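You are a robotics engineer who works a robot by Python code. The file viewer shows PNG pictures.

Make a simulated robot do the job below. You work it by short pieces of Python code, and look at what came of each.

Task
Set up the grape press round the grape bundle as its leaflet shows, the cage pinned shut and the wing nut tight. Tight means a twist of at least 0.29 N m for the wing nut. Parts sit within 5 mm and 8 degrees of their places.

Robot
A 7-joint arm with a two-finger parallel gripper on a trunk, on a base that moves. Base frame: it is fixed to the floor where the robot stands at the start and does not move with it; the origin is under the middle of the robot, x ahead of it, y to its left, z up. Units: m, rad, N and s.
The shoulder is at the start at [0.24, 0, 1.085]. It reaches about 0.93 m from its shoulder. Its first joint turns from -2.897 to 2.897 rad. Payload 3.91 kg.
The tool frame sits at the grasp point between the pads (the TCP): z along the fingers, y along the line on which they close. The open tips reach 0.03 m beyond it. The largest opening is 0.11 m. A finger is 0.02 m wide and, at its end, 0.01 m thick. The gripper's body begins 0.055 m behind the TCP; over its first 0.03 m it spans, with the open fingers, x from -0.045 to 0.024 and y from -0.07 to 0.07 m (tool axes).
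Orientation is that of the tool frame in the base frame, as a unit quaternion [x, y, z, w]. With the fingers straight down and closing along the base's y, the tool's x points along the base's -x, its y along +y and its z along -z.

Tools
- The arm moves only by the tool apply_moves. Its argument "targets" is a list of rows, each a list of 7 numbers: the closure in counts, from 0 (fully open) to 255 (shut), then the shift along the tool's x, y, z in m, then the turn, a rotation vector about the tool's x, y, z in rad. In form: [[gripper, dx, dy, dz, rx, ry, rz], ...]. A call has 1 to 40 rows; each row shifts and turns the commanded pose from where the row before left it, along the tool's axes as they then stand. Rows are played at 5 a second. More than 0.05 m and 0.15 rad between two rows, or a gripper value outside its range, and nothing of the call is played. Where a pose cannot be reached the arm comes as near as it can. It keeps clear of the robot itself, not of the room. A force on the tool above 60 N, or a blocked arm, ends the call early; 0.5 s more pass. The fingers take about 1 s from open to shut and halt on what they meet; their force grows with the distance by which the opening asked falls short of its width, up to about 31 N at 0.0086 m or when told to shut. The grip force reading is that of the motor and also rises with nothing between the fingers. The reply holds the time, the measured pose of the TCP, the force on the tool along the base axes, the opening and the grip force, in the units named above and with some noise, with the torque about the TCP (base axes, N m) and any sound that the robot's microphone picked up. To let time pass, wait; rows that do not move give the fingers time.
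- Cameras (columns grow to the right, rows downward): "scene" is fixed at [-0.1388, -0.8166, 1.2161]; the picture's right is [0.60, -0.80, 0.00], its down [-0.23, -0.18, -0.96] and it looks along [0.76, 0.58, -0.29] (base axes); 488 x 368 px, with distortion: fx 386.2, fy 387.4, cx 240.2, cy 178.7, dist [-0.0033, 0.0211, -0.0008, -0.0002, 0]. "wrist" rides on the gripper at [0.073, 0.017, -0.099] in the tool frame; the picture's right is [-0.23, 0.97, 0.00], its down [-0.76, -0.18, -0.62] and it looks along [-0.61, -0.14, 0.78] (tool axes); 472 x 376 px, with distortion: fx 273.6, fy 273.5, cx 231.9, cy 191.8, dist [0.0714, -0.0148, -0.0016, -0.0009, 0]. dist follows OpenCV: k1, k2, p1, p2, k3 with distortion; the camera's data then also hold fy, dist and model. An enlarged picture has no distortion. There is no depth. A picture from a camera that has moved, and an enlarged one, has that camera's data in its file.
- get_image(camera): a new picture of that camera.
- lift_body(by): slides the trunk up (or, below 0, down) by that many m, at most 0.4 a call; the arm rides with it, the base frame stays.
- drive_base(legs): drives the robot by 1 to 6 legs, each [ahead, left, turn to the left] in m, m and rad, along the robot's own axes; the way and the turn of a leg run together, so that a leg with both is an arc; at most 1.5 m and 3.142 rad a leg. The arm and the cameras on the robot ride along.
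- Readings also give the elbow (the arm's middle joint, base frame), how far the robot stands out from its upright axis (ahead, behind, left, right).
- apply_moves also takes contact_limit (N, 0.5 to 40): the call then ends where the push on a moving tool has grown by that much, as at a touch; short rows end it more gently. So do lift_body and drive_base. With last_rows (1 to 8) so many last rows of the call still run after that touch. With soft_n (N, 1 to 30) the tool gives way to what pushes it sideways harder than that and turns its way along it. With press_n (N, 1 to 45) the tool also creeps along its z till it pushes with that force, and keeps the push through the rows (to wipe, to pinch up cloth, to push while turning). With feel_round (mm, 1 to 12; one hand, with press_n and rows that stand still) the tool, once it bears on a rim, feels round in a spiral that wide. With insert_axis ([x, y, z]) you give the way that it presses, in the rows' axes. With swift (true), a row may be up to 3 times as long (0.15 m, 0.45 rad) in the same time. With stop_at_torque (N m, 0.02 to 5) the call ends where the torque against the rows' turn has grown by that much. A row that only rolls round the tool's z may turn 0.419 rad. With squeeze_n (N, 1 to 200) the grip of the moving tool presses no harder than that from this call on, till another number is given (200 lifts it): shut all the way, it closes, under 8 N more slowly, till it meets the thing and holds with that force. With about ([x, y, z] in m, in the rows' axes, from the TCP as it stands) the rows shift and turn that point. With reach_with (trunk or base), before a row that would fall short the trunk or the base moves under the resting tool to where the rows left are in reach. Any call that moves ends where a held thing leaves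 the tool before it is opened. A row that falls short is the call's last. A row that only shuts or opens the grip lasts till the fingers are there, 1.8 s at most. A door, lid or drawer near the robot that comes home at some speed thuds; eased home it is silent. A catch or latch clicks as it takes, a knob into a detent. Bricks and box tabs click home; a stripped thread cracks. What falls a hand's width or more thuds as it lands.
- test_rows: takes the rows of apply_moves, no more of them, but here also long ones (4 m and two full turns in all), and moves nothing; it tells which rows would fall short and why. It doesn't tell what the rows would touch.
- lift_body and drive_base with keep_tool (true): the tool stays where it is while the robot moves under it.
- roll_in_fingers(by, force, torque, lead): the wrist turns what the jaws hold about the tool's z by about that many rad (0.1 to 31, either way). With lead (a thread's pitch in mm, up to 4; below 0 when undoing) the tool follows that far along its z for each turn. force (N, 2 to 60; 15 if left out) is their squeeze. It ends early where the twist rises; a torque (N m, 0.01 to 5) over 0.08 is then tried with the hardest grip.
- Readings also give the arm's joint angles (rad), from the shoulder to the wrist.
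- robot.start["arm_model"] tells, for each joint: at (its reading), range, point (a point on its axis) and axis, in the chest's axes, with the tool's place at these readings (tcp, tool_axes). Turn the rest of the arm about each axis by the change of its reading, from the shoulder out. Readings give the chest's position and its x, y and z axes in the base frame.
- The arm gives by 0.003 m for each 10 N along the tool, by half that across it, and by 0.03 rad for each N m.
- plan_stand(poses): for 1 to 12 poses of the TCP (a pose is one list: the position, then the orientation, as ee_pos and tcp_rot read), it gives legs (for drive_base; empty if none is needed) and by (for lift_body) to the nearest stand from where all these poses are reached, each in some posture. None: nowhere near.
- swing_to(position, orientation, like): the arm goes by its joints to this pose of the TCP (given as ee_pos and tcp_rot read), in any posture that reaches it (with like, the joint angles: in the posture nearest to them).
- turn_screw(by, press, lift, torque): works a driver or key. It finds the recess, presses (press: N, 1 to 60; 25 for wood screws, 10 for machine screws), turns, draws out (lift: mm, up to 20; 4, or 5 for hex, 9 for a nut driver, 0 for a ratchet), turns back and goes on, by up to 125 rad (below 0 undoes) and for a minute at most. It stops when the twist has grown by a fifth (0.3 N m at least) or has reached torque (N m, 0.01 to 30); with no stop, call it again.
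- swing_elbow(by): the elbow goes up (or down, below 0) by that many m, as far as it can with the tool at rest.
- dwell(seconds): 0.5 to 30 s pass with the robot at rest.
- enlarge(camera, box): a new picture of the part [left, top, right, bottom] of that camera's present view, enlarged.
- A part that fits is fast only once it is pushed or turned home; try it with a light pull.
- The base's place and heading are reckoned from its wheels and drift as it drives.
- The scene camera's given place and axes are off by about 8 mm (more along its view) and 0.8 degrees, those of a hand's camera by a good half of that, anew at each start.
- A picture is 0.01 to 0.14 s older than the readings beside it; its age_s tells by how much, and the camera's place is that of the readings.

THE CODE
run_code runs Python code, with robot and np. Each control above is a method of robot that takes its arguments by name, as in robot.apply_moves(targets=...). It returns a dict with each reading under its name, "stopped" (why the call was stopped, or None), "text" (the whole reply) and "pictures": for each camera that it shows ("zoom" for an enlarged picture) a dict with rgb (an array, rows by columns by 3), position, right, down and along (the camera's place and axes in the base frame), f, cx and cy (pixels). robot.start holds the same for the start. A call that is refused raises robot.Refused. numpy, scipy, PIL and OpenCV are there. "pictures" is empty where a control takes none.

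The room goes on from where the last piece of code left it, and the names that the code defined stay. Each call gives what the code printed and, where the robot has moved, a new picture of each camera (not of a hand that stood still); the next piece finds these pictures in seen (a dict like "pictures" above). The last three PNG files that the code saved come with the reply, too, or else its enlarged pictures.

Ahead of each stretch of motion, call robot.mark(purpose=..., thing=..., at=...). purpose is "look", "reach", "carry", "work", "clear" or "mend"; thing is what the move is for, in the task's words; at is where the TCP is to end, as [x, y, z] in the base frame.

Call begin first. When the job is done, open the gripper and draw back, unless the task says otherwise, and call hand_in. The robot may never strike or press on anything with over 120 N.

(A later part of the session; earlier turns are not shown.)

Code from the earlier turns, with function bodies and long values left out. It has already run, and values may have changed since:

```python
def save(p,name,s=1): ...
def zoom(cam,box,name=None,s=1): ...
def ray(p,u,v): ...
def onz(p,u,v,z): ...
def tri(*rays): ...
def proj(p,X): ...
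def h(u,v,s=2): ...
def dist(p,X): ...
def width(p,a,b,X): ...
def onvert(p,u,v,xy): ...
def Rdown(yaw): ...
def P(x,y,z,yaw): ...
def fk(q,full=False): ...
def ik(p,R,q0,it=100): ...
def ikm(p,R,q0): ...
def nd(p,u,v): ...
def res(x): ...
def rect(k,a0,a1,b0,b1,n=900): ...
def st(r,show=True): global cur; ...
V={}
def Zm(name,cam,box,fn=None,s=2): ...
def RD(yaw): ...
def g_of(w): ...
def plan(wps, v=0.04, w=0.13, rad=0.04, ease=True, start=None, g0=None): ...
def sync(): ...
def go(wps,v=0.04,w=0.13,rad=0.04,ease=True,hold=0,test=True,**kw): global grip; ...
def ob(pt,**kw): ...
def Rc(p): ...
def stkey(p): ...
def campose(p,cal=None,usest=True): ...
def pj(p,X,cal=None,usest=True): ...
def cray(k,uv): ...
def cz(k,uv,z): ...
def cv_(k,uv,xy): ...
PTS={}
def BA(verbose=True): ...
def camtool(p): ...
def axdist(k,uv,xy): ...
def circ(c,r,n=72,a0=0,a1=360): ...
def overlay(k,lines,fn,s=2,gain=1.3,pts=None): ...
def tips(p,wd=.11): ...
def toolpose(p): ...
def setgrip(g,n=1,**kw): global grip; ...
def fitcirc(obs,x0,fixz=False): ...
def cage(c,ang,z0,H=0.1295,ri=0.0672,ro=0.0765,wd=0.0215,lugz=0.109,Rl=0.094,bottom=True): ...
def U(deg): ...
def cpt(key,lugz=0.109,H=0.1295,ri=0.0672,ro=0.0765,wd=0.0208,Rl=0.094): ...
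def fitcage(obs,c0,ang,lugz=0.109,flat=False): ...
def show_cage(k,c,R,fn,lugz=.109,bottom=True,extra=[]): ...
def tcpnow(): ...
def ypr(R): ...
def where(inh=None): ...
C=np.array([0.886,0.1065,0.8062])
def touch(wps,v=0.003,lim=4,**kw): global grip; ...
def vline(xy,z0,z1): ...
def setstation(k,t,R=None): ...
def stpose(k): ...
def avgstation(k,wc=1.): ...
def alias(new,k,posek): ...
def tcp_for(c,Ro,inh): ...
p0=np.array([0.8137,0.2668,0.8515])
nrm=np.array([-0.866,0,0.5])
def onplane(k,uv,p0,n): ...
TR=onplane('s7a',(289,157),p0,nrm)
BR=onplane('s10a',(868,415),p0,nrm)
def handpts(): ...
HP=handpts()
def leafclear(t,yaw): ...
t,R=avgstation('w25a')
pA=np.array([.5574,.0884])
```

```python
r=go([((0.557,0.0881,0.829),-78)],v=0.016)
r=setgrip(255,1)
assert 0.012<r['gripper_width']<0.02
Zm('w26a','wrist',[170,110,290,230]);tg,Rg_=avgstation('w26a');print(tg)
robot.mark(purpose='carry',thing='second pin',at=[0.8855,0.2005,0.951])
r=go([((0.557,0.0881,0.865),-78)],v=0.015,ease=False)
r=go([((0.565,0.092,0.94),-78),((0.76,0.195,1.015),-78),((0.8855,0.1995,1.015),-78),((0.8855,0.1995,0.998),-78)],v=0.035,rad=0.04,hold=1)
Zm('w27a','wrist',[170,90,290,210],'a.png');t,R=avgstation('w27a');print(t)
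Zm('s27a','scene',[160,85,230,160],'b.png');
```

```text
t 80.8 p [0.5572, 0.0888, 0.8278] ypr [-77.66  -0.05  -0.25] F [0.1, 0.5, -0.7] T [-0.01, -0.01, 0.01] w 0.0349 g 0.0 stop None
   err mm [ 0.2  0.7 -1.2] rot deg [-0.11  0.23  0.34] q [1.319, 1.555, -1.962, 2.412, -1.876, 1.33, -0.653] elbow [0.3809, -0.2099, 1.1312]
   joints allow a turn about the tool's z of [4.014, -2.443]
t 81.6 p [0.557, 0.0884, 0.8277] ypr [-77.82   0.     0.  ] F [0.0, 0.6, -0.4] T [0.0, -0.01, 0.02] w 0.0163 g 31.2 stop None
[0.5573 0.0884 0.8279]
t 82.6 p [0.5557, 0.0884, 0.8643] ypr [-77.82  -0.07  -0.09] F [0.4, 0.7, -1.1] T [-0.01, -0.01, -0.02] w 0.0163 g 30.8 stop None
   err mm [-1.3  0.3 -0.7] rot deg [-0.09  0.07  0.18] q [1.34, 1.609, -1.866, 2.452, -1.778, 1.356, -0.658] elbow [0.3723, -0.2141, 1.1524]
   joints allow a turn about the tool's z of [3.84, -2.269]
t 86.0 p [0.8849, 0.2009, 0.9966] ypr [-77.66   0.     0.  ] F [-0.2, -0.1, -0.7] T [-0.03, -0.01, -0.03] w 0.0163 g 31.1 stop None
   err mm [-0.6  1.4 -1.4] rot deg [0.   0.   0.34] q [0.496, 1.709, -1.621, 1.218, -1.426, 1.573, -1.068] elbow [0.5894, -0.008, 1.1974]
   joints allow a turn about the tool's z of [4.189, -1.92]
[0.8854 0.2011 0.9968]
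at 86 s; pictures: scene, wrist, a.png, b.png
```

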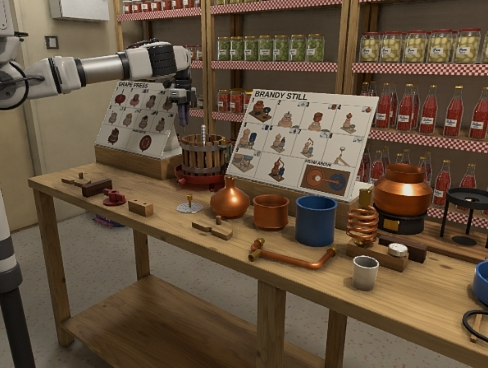

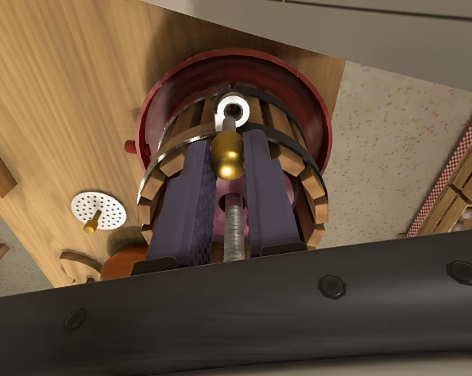

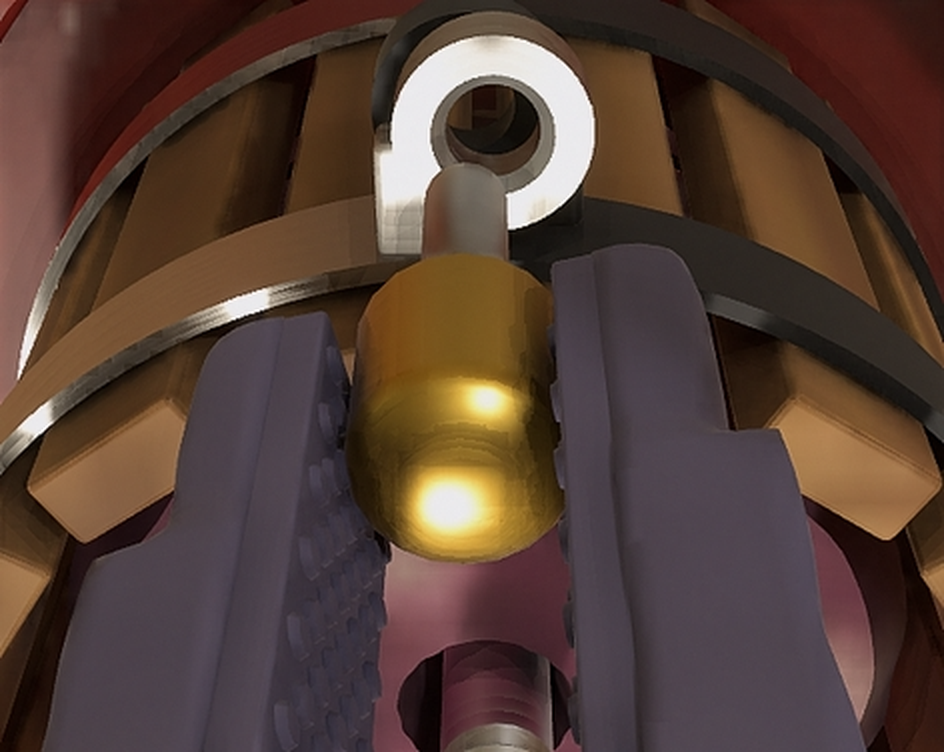

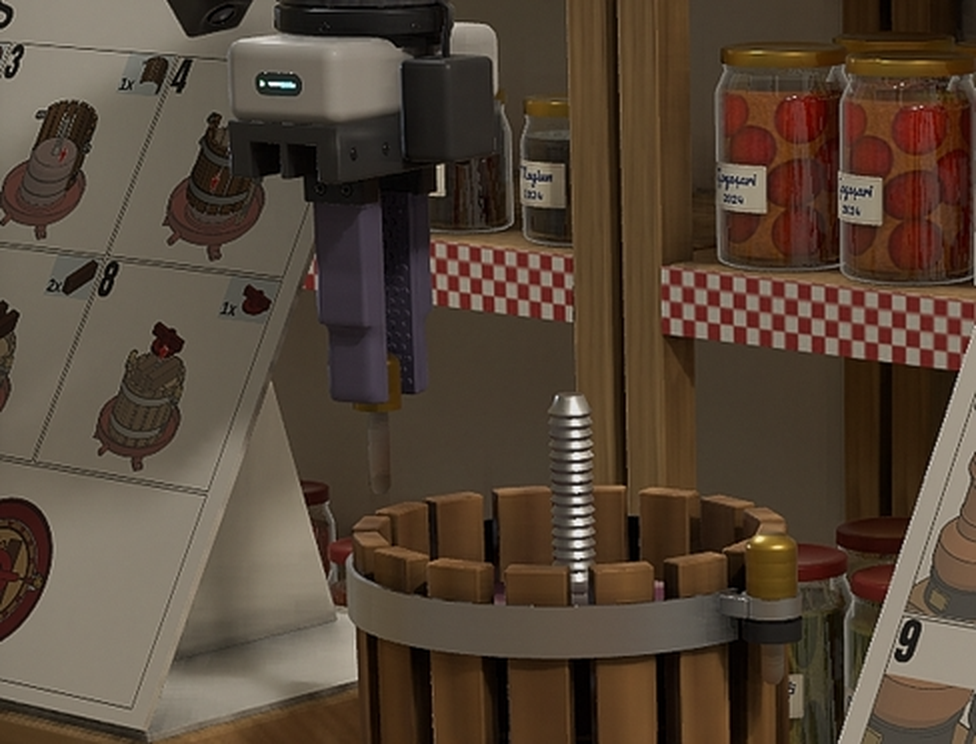

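```python
lg=fitcirc({'w27a':[(392,133),(595,130),(494,35),(565,203),(422,63),(565,63)]},[.887,.2005,.9165,.0106],True);print(lg)
Zm('w27b','wrist',[205,85,260,130]);p=V['w27b'];save(np.clip((p['rgb']/255.)**.5*255,0,255).astype(np.uint8),'a.png',2)
print([axdist('w27a',uv,t) for uv in [(425,205),(506,205),(422,250),(509,250)]])
print(cz('w27a',(465,254),t[2]-.0349),cz('w23a',(465,263),.9971-.0333))
```

```text
(array([0.8878, 0.2014, 0.9165, 0.0105]), array([-0.3, -0.3,  0. ,  0.3,  0.3, -0. ,  0. ]))
[np.float64(0.004229303151427186), np.float64(-0.003572408869317345), np.float64(0.004236499828938622), np.float64(-0.0037668758146086386)]
[0.8855 0.2106 0.9619] [0.8874 0.0225 0.9638]
at 86 s; pictures: a.png
```

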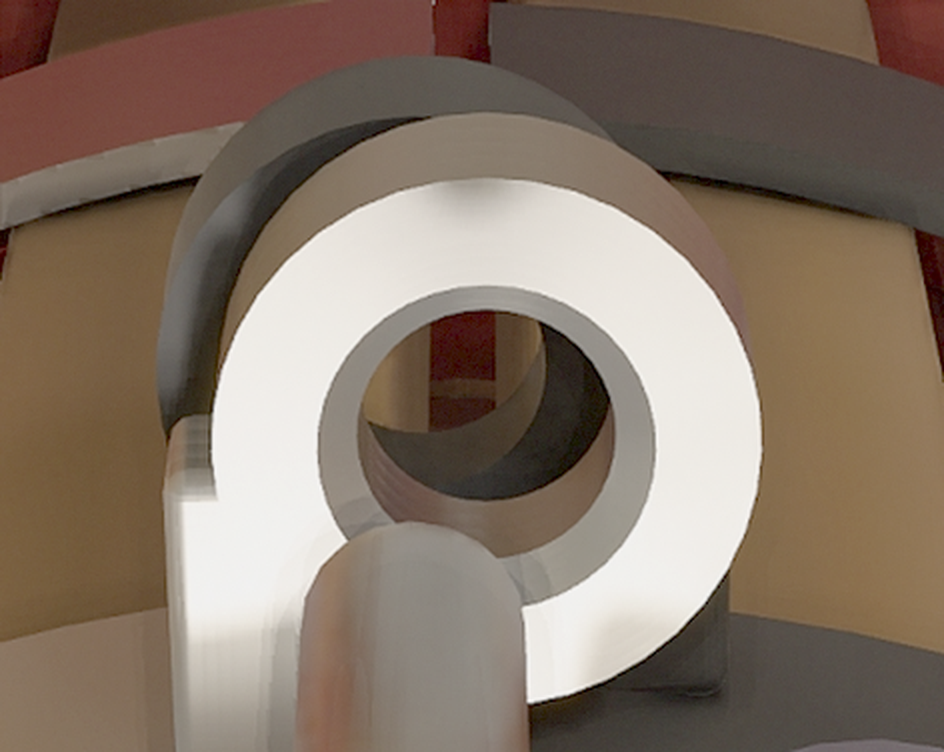

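```python
lo=fitcirc({'w27b':[(158,365),(200,243),(300,155),(420,118)]},[.885,.2005,.9085,.0106],True);print(lo)
lo2=fitcirc({'w27b':[(430,56),(300,89),(560,92),(205,180)]},[.885,.2005,.9018,.0106],True);print(lo2)
up=fitcirc({'w27b':[(211,445),(762,445),(490,178),(680,255),(295,255),(680,630)]},[.885,.2005,.9165,.0106],True);print(up)
print(fitcirc({'w27b':[(359,425),(615,425),(490,311),(490,557)]},[.887,.2005,.915,.005],True))
```

```text
(array([0.8859, 0.2   , 0.9085, 0.0113]), array([-0.4,  1.4, -1.5,  0.5, -0. ]))
(array([0.8854, 0.2009, 0.9018, 0.0106]), array([ 0.1, -0.2, -0.1,  0.1,  0. ]))
(array([0.8878, 0.2013, 0.9165, 0.0105]), array([ 0.5,  0.4,  0.6, -0.3, -0.9, -0.4,  0. ]))
(array([0.8878, 0.2013, 0.915 , 0.0049]), array([ 0.3,  0.3, -0.3, -0.3, -0. ]))
at 86 s; pictures: none, as the robot has not moved
```

```python
r=go([((0.887,0.199,0.988),-78)],v=0.006,ease=False)
r=touch([((0.887,0.199,0.947),-78)],v=0.004,lim=6)
Zm('s28a','scene',[160,95,230,160],'a.png');Zm('w28a','wrist',[150,70,310,230],'b.png');t,R=where()
```

```text
t 86.7 p [0.8858, 0.2003, 0.9865] ypr [-77.82  -0.07  -0.09] F [-0.7, -0.3, 0.3] T [0.01, 0.0, 0.0] w 0.0163 g 30.9 stop None
   err mm [-1.2  1.3 -1.5] rot deg [-0.09  0.07  0.18] q [0.492, 1.693, -1.63, 1.213, -1.436, 1.559, -1.07] elbow [0.5895, -0.0072, 1.1904]
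   joints allow a turn about the tool's z of [4.363, -1.92]
t 89.7 p [0.8867, 0.2019, 0.9516] ypr [-77.82   0.     0.  ] F [-0.3, 0.0, 0.5] T [0.01, -0.02, 0.01] w 0.0163 g 30.8 stop stopped in row 11: the force on the tool changed by as much as was asked; the commanded pose now lies on the row's line, as far along as the tool got
tcp [0.8865 0.2014 0.951 ] [-77.86  -0.15  -0.01] cmd [0.887  0.199  0.9516]
at 90 s; pictures: scene, wrist, a.png, b.png
```

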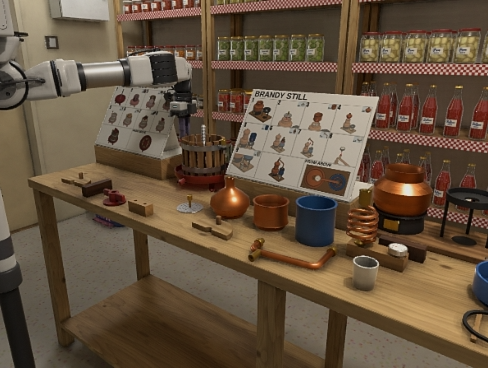

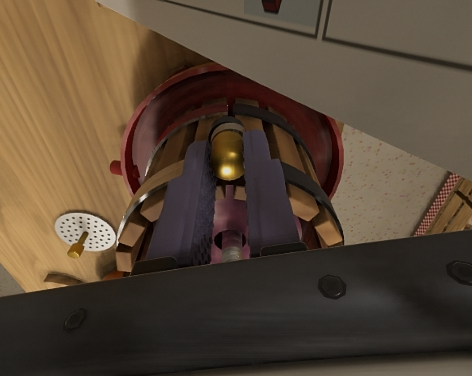

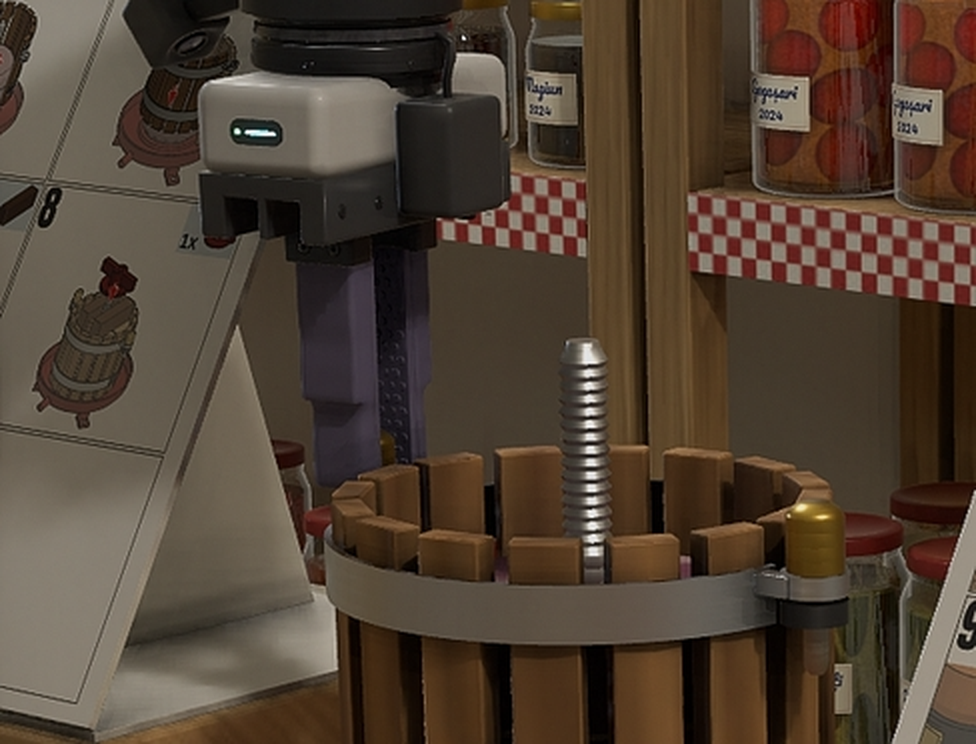

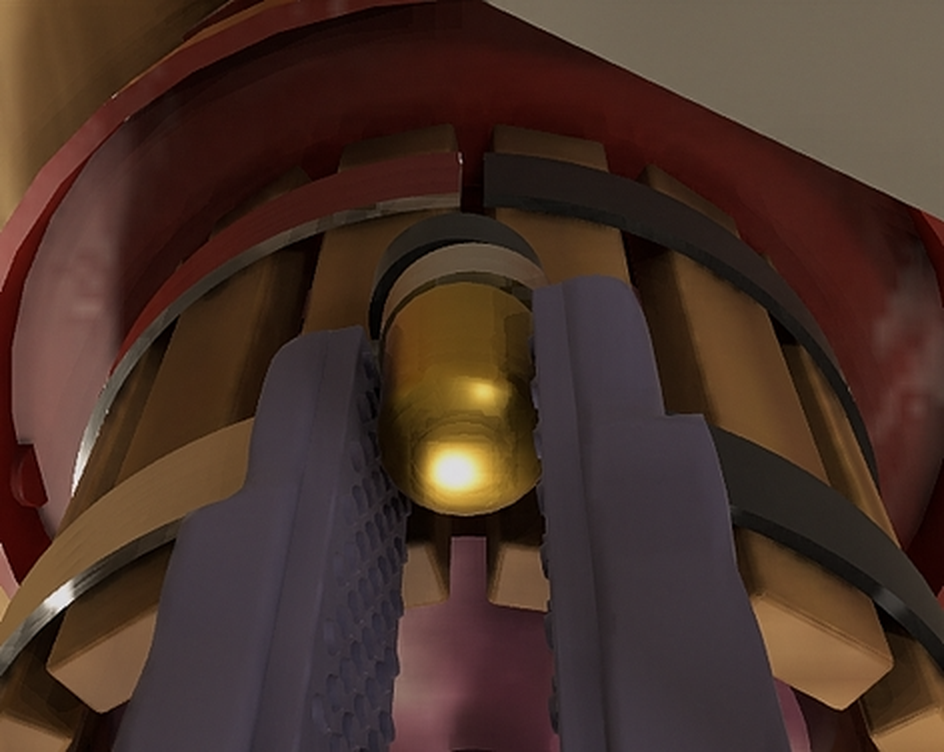

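```python
for n in ['l1_0','l1_3','l1_4','l1_7','l2_0','l2_3','l2_4','l2_7']: print(n,PTS[n])
k1=tri(cray('S_lid',(374,191)),cray('w1b',(664,289)));k2=tri(cray('S_lid2',(539,318)),cray('W_lid2',(472,474)),cray('w1e',(438,472)));print(k1,k2)
e=PTS['l1_0']-PTS['l1_3'];a1=np.degrees(np.arctan2(e[1],e[0]))-90;e=PTS['l2_0']-PTS['l2_3'];a2=np.degrees(np.arctan2(e[1],e[0]))-90;print(a1,a2)
kn1=(PTS['l1_0']+PTS['l1_3'])/2+.0397*U(a1);kn2=(PTS['l2_0']+PTS['l2_3'])/2+.0397*U(a2);print(kn1,kn2)
robot.mark(purpose='clear',thing='second pin',at=[0.86,0.2,0.995])
r=setgrip(g_of(.028),2)
r=go([((0.887,0.199,0.98),-78),((0.86,0.2,0.997),-78)],v=0.025,rad=0.012,ease=False)
robot.mark(purpose='reach',thing='half lid',at=[kn1[0],kn1[1],0.807])
r=go([((0.77,0.22,0.99),-70),((kn1[0]+.01,kn1[1]-.03,0.91),a1,g_of(.036)),((kn1[0],kn1[1],0.85),a1)],rad=0.04)
Zm('w29a','wrist',[60,0,400,270]);t,R=avgstation('w29a');print(t)
Zm('s29a','scene',[170,125,240,180],'b.png')
def lid(c,ang,z,Rr=.065,g=.001,top=True):
    c=np.array([c[0],c[1],z]);a0=np.degrees(np.arcsin(g/Rr));a1_=np.degrees(np.arcsin(g/.0105))
    o=circ(c,Rr,40,ang-90+a0,ang+90-a0);n=circ(c,.0105,10,ang+90-a1_,ang-90+a1_)
    return [np.r_[o,n,o[:1]],circ(c+.0407*U(ang),.0072,24),circ(c+.0407*U(ang)+[0,0,.019],.0072,24)]
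overlay('w29a',lid(kn1-.0407*U(a1),a1,kn1[2]),'a.png')
```

```text
l1_0 [0.5709 0.5367 0.7744]
l1_3 [0.5795 0.4065 0.7751]
l1_4 [0.5703 0.5366 0.7603]
l1_7 [0.5798 0.4072 0.7609]
l2_0 [ 0.5753 -0.1265  0.7749]
l2_3 [ 0.5673 -0.256   0.7752]
l2_4 [ 0.575  -0.1265  0.7603]
l2_7 [ 0.5671 -0.256   0.7603]
(array([0.6126, 0.4736, 0.7974]), [0.0003, 0.0003]) (array([ 0.6092, -0.1932,  0.7967]), [0.0004, 0.0005, 0.0001])
3.779149091569792 -3.5608602399416327
[0.6148 0.4742 0.7747] [ 0.6109 -0.1937  0.775 ]
t 90.6 p [0.8866, 0.2011, 0.9504] ypr [-77.82   0.     0.  ] F [0.5, -0.2, 0.2] T [0.0, 0.0, -0.03] w 0.0288 g 0.1 stop None
t 91.6 p [0.8582, 0.2022, 0.9969] ypr [-77.82  -0.02   0.16] F [0.3, -0.2, -1.1] T [0.02, 0.0, 0.02] w 0.0288 g 0.1 stop None
   err mm [-1.8  2.2 -0.1] rot deg [ 0.02 -0.16  0.18] q [0.56, 1.717, -1.614, 1.356, -1.421, 1.559, -0.993] elbow [0.5804, -0.0297, 1.1986]
   joints allow a turn about the tool's z of [4.014, -1.92]
t 95.3 p [0.6129, 0.4746, 0.8474] ypr [ 4.24  0.25 -0.45] F [0.4, 0.5, 0.0] T [-0.02, 0.01, 0.07] w 0.0352 g 0.1 stop None
   err mm [-1.9  0.4 -2.6] rot deg [-0.47  0.21  0.46] q [0.115, 1.536, -1.787, 1.796, -1.651, 1.374, -1.522] elbow [0.6196, 0.1227, 1.1294]
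   joints allow a turn about the tool's z of [4.538, -1.396]
[0.6134 0.4745 0.8485]
at 95 s; pictures: scene, wrist, b.png, a.png
```

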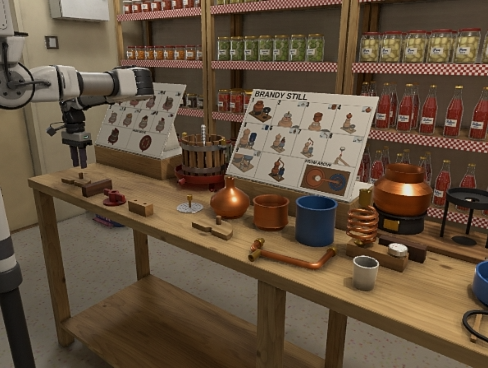

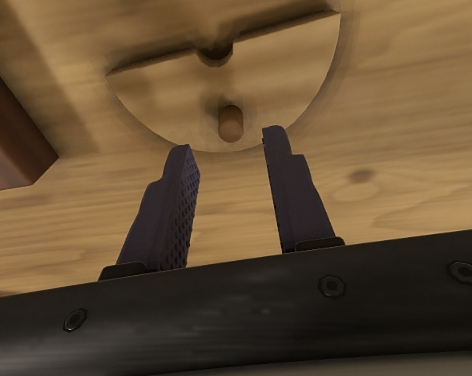

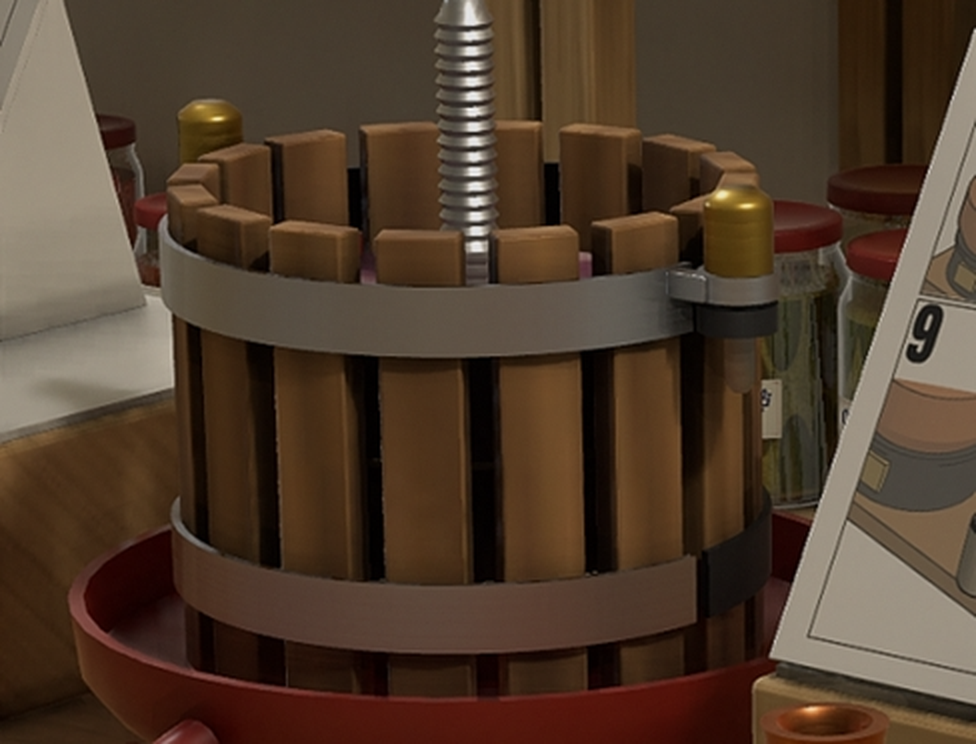

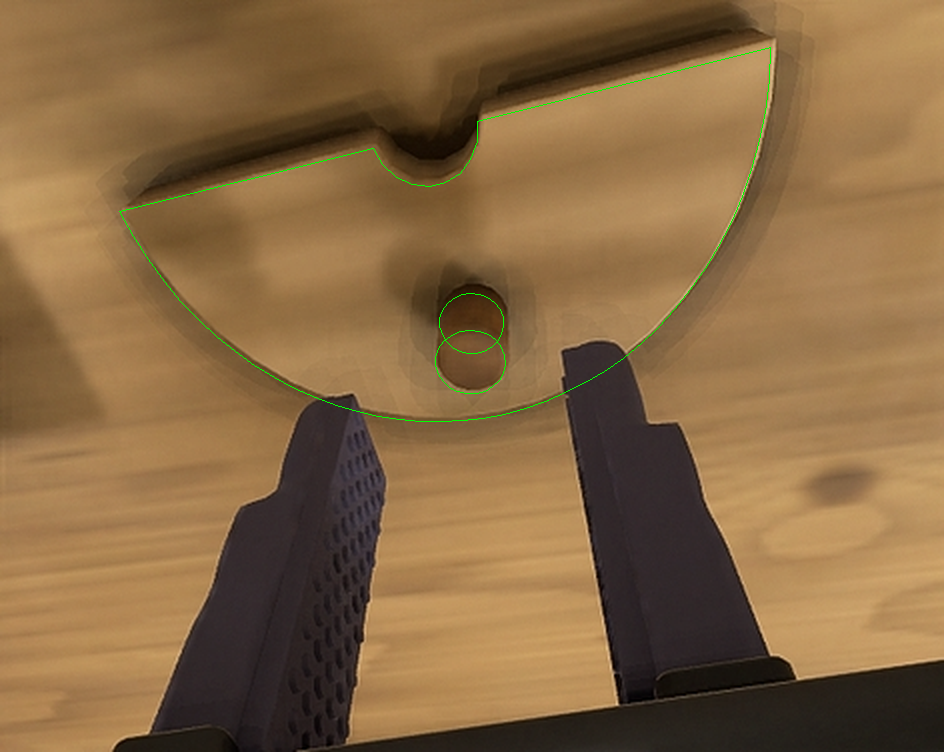

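```python
r=go([((0.614,0.4746,0.8095),a1)],v=0.016)
r=setgrip(255,1)
assert 0.010<r['gripper_width']<0.018
Zm('w30a','wrist',[0,0,472,300],'a.png');tg,Rg_=avgstation('w30a');print(tg)
robot.mark(purpose='carry',thing='half lid',at=[0.847,0.1067,0.948])
r=go([((0.614,0.4746,0.87),a1-5),((0.66,0.27,0.99),-95),((0.75,0.11,0.998),-180),((0.838,0.1058,0.995),-180)],v=0.04,w=0.14,rad=0.05,hold=1)
Zm('w31a','wrist',[0,0,472,300],'b.png');t,R=avgstation('w31a');print(t)
Zm('s31a','scene',[170,110,240,165],'c.png');
```

```text
t 96.5 p [0.6126, 0.474, 0.8094] ypr [ 4.13  0.25 -0.45] F [-0.1, 0.3, -0.5] T [0.01, 0.04, 0.03] w 0.0352 g 0.1 stop None
   err mm [-1.4 -0.6 -0.1] rot deg [-0.47  0.21  0.35] q [0.106, 1.471, -1.836, 1.761, -1.721, 1.337, -1.527] elbow [0.6172, 0.1248, 1.1036]
   joints allow a turn about the tool's z of [4.887, -1.396]
t 97.3 p [0.6126, 0.474, 0.8095] ypr [ 4.13  0.25 -0.45] F [0.9, -0.5, -0.7] T [-0.02, 0.04, 0.01] w 0.0137 g 30.6 stop None
[0.6132 0.4746 0.8089]
t 103.3 p [0.8374, 0.1071, 0.994] ypr [-179.89    0.23    0.11] F [-0.4, -0.1, -0.1] T [0.01, 0.02, 0.04] w 0.0137 g 31.1 stop None
   err mm [-0.6  1.3 -1. ] rot deg [-0.11 -0.23  0.11] q [0.78, 1.759, -1.649, 1.482, -1.379, 1.508, 0.686] elbow [0.5374, -0.0937, 1.2167]
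   joints allow a turn about the tool's z of [2.443, -3.665]
[0.8382 0.1065 0.9944]
at 103 s; pictures: scene, wrist, a.png, b.png, c.png
```

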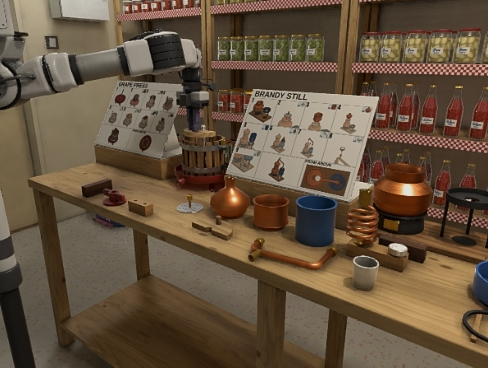

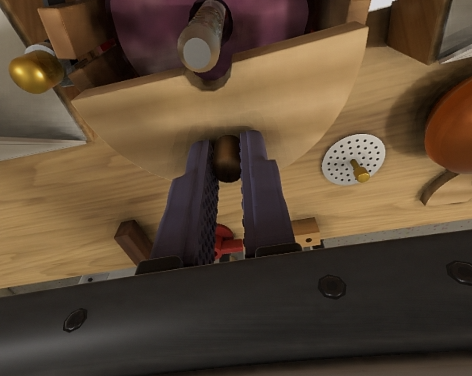

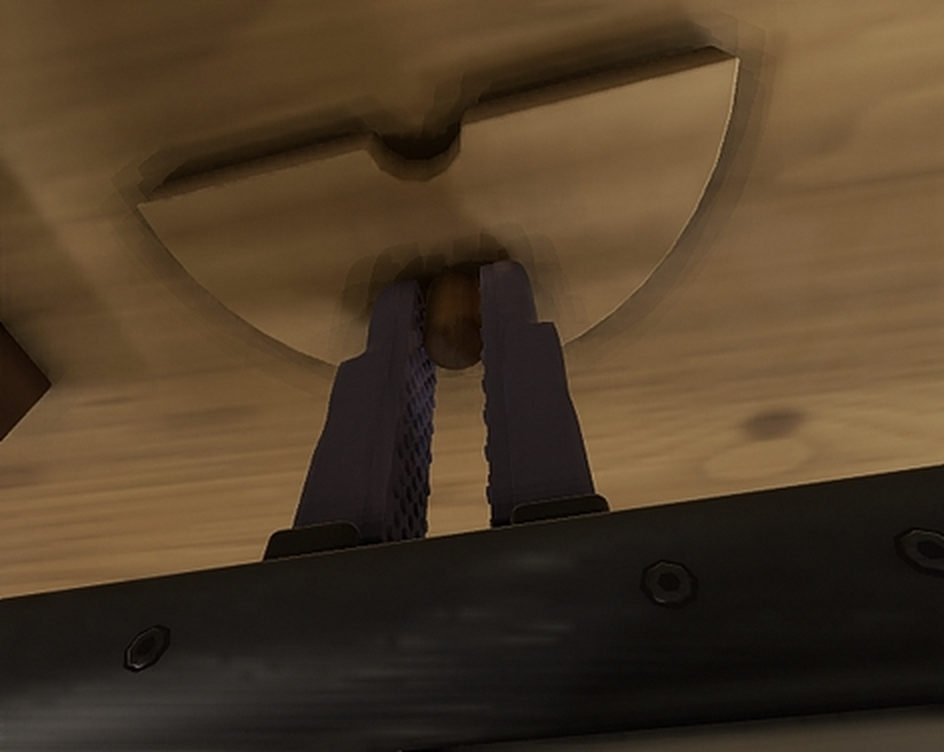

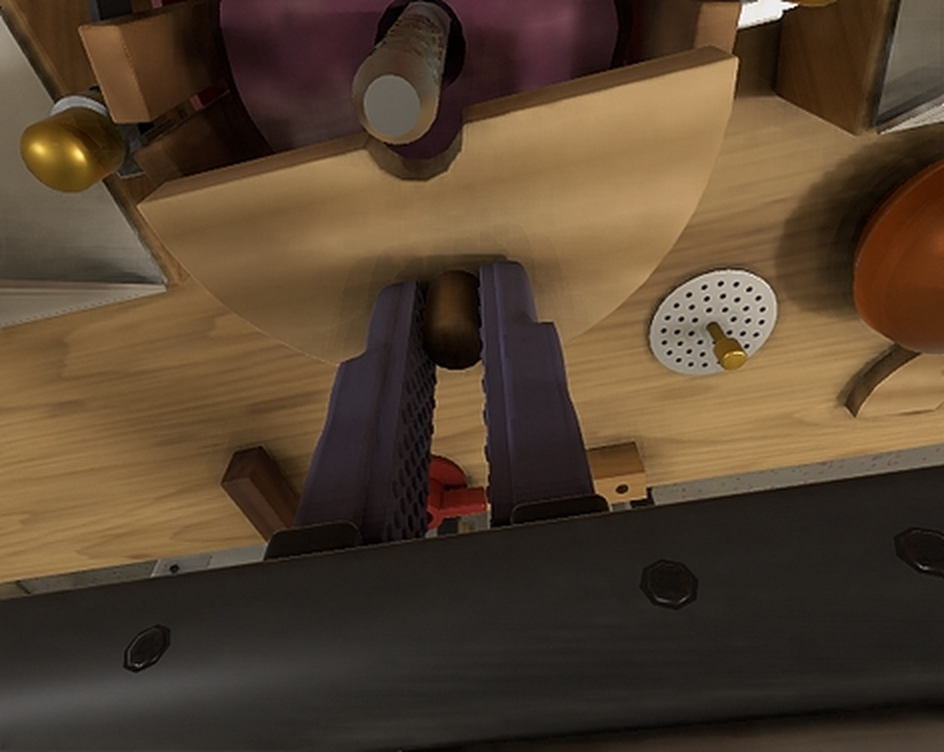

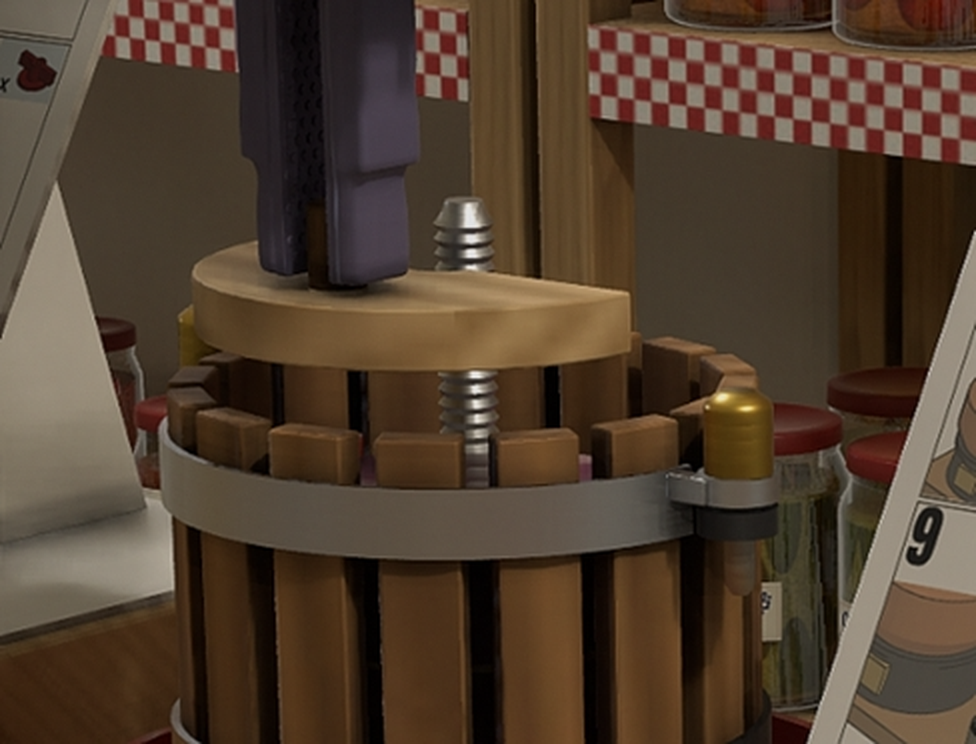

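```python
zt_=t[2]-(tg[2]-.7749)
q=[cz('w31a',uv,zt_) for uv in [(137,206),(738,58),(366,148),(463,124)]];print(q,np.linalg.norm(q[0]-q[1]))
e=q[0]-q[1];ang=np.degrees(np.arctan2(e[1],e[0]))+90;m=(q[0]+q[1])/2;print(ang,m,(q[2]+q[3])/2)
tp=fitcirc({'w31a':[(363,104),(421,108),(391,75),(394,137)]},[.886,.1065,.9766,.0048],True);print(tp)
print('notch',fitcirc({'w31a':[(366,148),(463,124),(378,168),(402,179),(431,179),(448,170),(460,148)]},[m[0],m[1],zt_,.0105],True))
print('rim',fitcirc({'w31a':[(137,206),(738,58),(200,290),(290,349),(700,200),(620,315),(725,130)]},[m[0],m[1],zt_,.065],True))
print('scene corner',tri(cray('w31a',(738,58)),cray('s31a',(629,293))))
```

```text
[array([0.8779, 0.1711, 0.9604]), array([0.8776, 0.0414, 0.9604]), array([0.8781, 0.1168, 0.9604]), array([0.878 , 0.0958, 0.9604])] 0.1296944250288505
179.89270339579502 [0.8777 0.1063 0.9604] [0.878  0.1063 0.9604]
(array([0.8874, 0.1064, 0.9766, 0.0051]), array([ 0.3,  0.3, -0.2, -0.2,  0. ]))
notch (array([0.8792, 0.1063, 0.9604, 0.0106]), array([-0.3,  0. ,  1.3, -1.2, -0.2,  1.1, -0.5,  0. ]))
rim (array([0.8772, 0.1064, 0.9604, 0.0648]), array([-0.5,  1.4,  2. , -2. , -1.8,  3.3, -1.2, -0. ]))
scene corner (array([0.8775, 0.0419, 0.9608]), [0.0004, 0.0004])
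at 103 s; pictures: none, as the robot has not moved
```

```python
r=go([((0.846,0.1058,0.991),-180),((0.846,0.1058,0.983),-180)],v=0.008,rad=0.003,ease=False)
r=touch([((0.846,0.1058,0.945),-180)],v=0.004,lim=4)
Zm('w32a','wrist',[0,0,472,300],'a.png');t,R=avgstation('w32a');print(t)
```

```text
t 104.3 p [0.846, 0.107, 0.9832] ypr [-179.89    0.34    0.11] F [0.5, -0.3, -0.1] T [0.01, -0.04, 0.01] w 0.0137 g 30.2 stop None
   err mm [0.  1.2 0.2] rot deg [-0.11 -0.34  0.11] q [0.759, 1.742, -1.665, 1.449, -1.393, 1.497, 0.672] elbow [0.5403, -0.0873, 1.2075]
   joints allow a turn about the tool's z of [2.443, -3.665]
t 107.1 p [0.8456, 0.1069, 0.9484] ypr [-179.89    0.34    0.11] F [-0.3, -0.9, 0.0] T [0.0, 0.05, 0.0] w 0.0137 g 30.8 stop stopped in row 10: the force on the tool changed by as much as was asked; the commanded pose now lies on the row's line, as far along as the tool got
[0.8463 0.1071 0.9481]
at 107 s; pictures: scene, wrist, a.png
```

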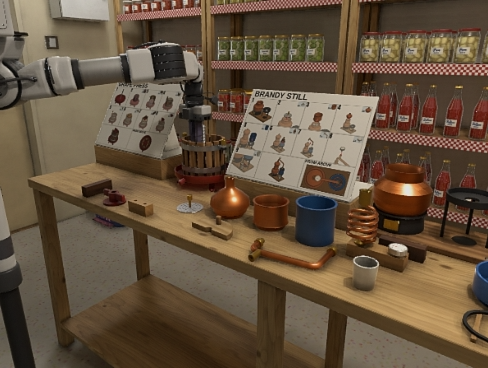

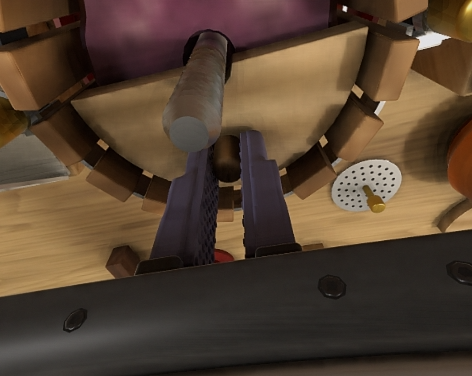

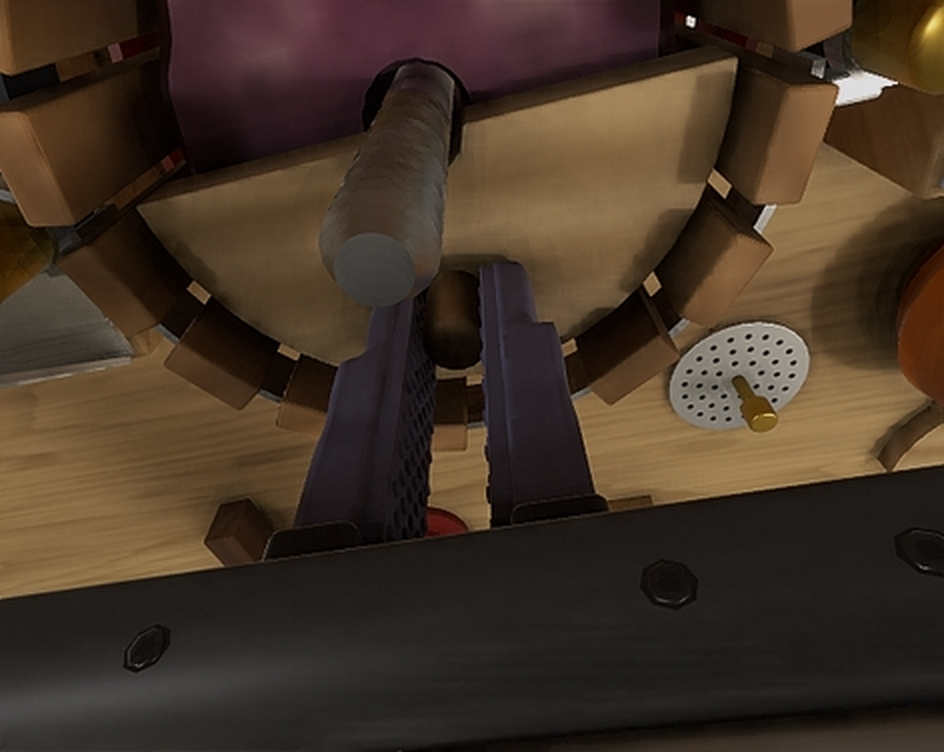

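```python
print('copper neck',tri(cray('S_press',(786,577)),cray('w12a',(232,545))))
robot.mark(purpose='clear',thing='half lid',at=[0.835,0.105,1.0])
r=setgrip(g_of(.028),2)
r=go([((0.846,0.1058,0.98),-180),((0.83,0.10,1.0),-180)],v=0.025,rad=0.012,ease=False)
```

```text
copper neck (array([ 0.7121, -0.1508,  0.8711]), [0.001, 0.001])
t 108.0 p [0.8456, 0.1068, 0.9484] ypr [-179.89    0.34    0.11] F [0.0, 1.0, -0.2] T [0.03, -0.03, 0.01] w 0.0278 g 0.0 stop None
t 109.0 p [0.8295, 0.1011, 0.9995] ypr [-179.77    0.46    0.  ] F [-0.2, 0.2, 0.3] T [0.03, 0.0, 0.0] w 0.0278 g 0.0 stop None
   err mm [-0.5  1.1 -0.5] rot deg [ 0.   -0.46  0.23] q [0.808, 1.772, -1.642, 1.513, -1.372, 1.506, 0.689] elbow [0.5289, -0.1008, 1.2206]
   joints allow a turn about the tool's z of [2.443, -3.665]
at 109 s; pictures: scene, wrist
```

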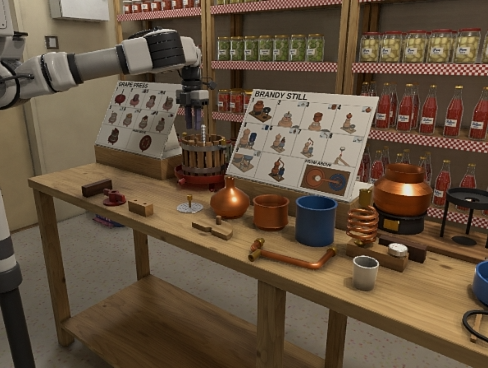

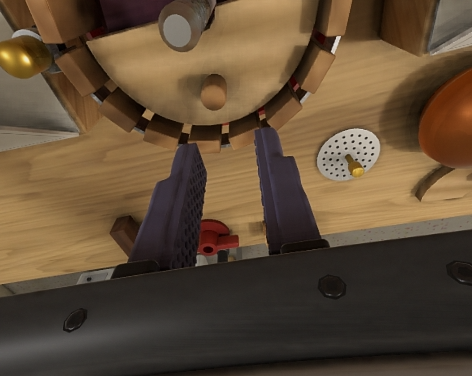

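```python
Zm('w33a','wrist',[0,0,400,200]);avgstation('w33a')
kn2=np.array([0.6097,-0.1936,0.775])
robot.mark(purpose='reach',thing='second half lid',at=[kn2[0],kn2[1],0.809])
r=go([((0.70,0.0,0.99),-181),((kn2[0],kn2[1],0.92),-180+a2,g_of(.036)),((kn2[0],kn2[1],0.85),-180+a2)],rad=0.05)
Zm('w34a','wrist',[60,20,400,290]);t,R=avgstation('w34a');print(t)
def lid(c,ang,z,Rr=.0649,g=.0008):
    c=np.array([c[0],c[1],z]);a0=np.degrees(np.arcsin(g/Rr));a1_=np.degrees(np.arcsin(g/.0105))
    o=circ(c,Rr,40,ang-90+a0,ang+90-a0);n=circ(c,.0105,10,ang+90-a1_,ang-90+a1_)
    return [np.r_[o,n,o[:1]],circ(c+.0395*U(ang),.0076,24),circ(c+.0395*U(ang)+[0,0,.019],.0076,24)]
overlay('w34a',lid(kn2-.0395*U(a2),a2,kn2[2]),'a.png');overlay('w33a',lid(C,180,.9142)+[circ([.886,.1065,.9766],.0048)],'b.png')
```

```text
t 112.1 p [0.6115, -0.1943, 0.8503] ypr [176.56  -0.11   0.12] F [-0.3, -0.8, 0.2] T [0.03, -0.03, -0.02] w 0.0357 g 0.0 stop None
   err mm [ 1.8 -0.7  0.3] rot deg [-0.11  0.12  0.12] q [1.648, 1.613, -1.847, 1.861, -1.609, 1.299, 0.271] elbow [0.2649, -0.2312, 1.1549]
   joints allow a turn about the tool's z of [2.967, -3.142]
[ 0.611  -0.1938  0.8495]
at 112 s; pictures: scene, wrist, a.png, b.png
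```

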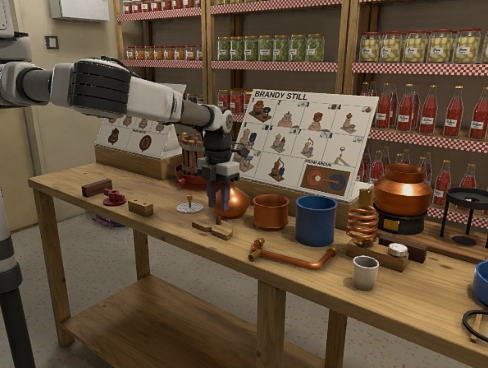

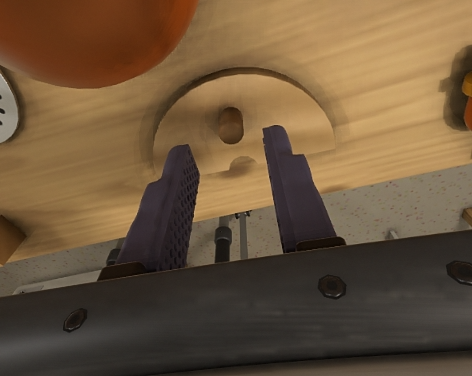

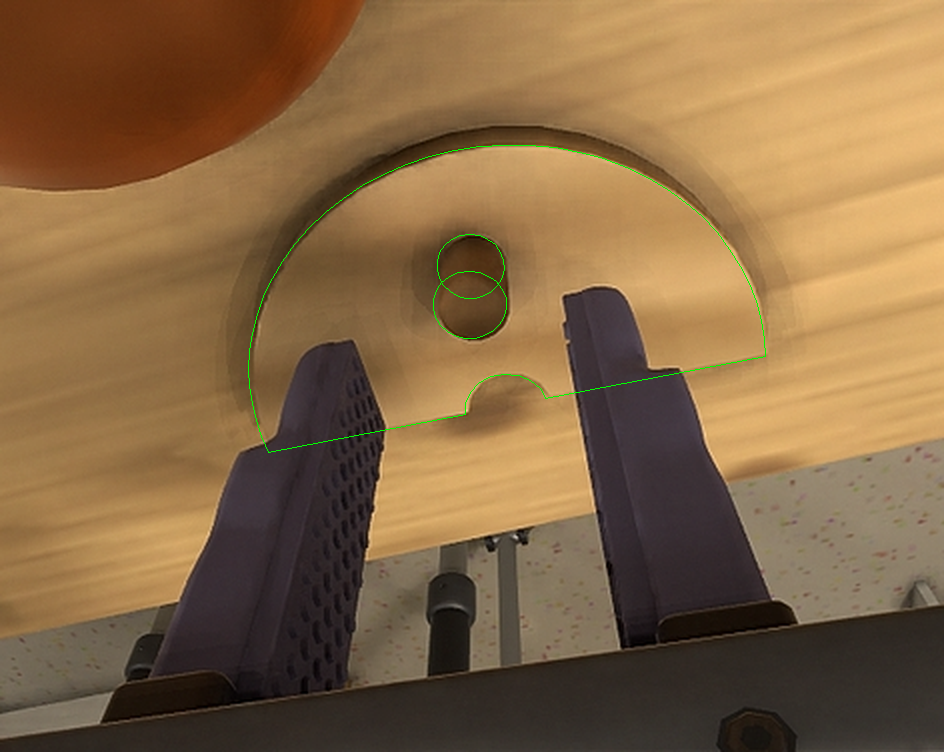

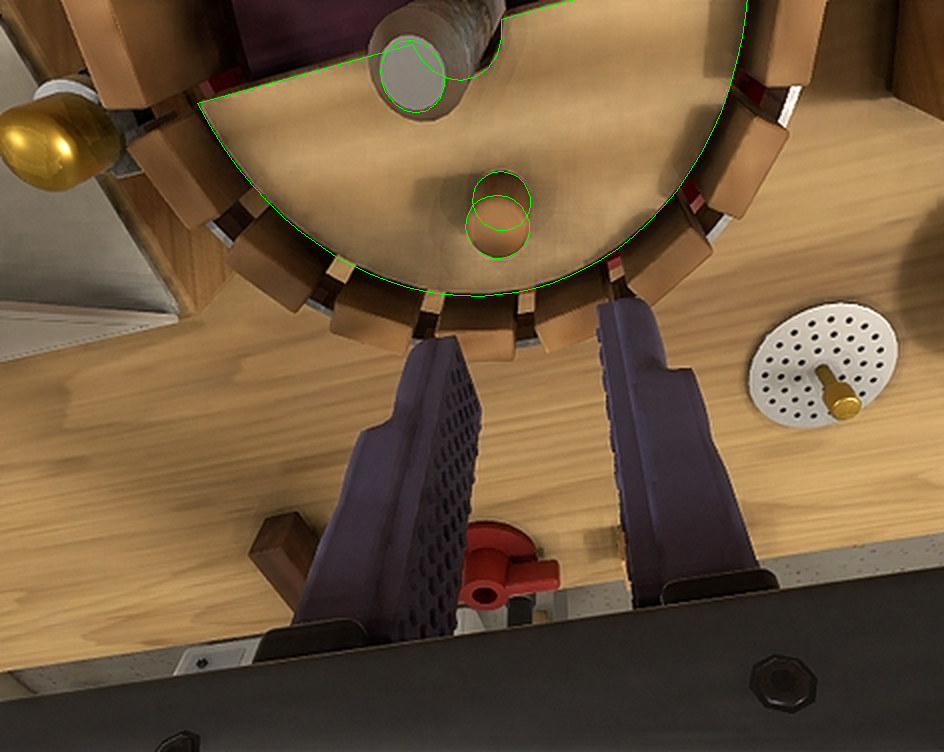

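```python
r=go([((0.6088,-0.1942,0.8095),-180+a2)],v=0.016)
r=setgrip(255,1)
assert 0.010<r['gripper_width']<0.018
Zm('w35a','wrist',[60,20,400,290]);tg,Rg_=avgstation('w35a');print(tg)
robot.mark(purpose='carry',thing='second half lid',at=[0.9255,0.1067,0.948])
r=go([((0.6088,-0.1942,0.93),-180+a2),((0.70,0.04,1.03),-181),((0.82,0.1058,1.048),-180),((0.932,0.1058,1.048),-180),((0.932,0.1058,0.995),-180)],v=0.04,rad=0.03,hold=1)
Zm('w36a','wrist',[60,20,400,290],'a.png');t,R=avgstation('w36a');print(t)
Zm('s36a','scene',[170,110,240,165],'b.png');
```

```text
t 113.5 p [0.6101, -0.1943, 0.8103] ypr [176.56  -0.11   0.12] F [0.8, 0.9, 0.6] T [0.03, -0.02, 0.01] w 0.0357 g 0.0 stop None
   err mm [ 1.3 -0.1  0.8] rot deg [-0.11  0.12  0.12] q [1.632, 1.56, -1.911, 1.827, -1.672, 1.246, 0.272] elbow [0.2733, -0.2301, 1.1335]
   joints allow a turn about the tool's z of [2.793, -3.142]
t 114.3 p [0.6101, -0.1943, 0.8104] ypr [176.56  -0.11   0.12] F [0.1, 0.2, 0.7] T [-0.05, -0.02, 0.0] w 0.0138 g 31.4 stop None
[ 0.6097 -0.1941  0.8093]
t 118.7 p [0.9321, 0.1092, 0.9929] ypr [-180.      0.23    0.23] F [-0.1, 0.1, -1.4] T [0.02, -0.04, 0.0] w 0.0138 g 31.0 stop None
   err mm [ 0.1  3.4 -2.1] rot deg [-0.23 -0.23 -0.  ] q [0.496, 1.724, -1.712, 0.937, -1.368, 1.548, 0.428] elbow [0.5913, -0.0103, 1.2]
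   joints allow a turn about the tool's z of [2.618, -3.316]
[0.9328 0.1075 0.9937]
at 119 s; pictures: scene, wrist, a.png, b.png
```

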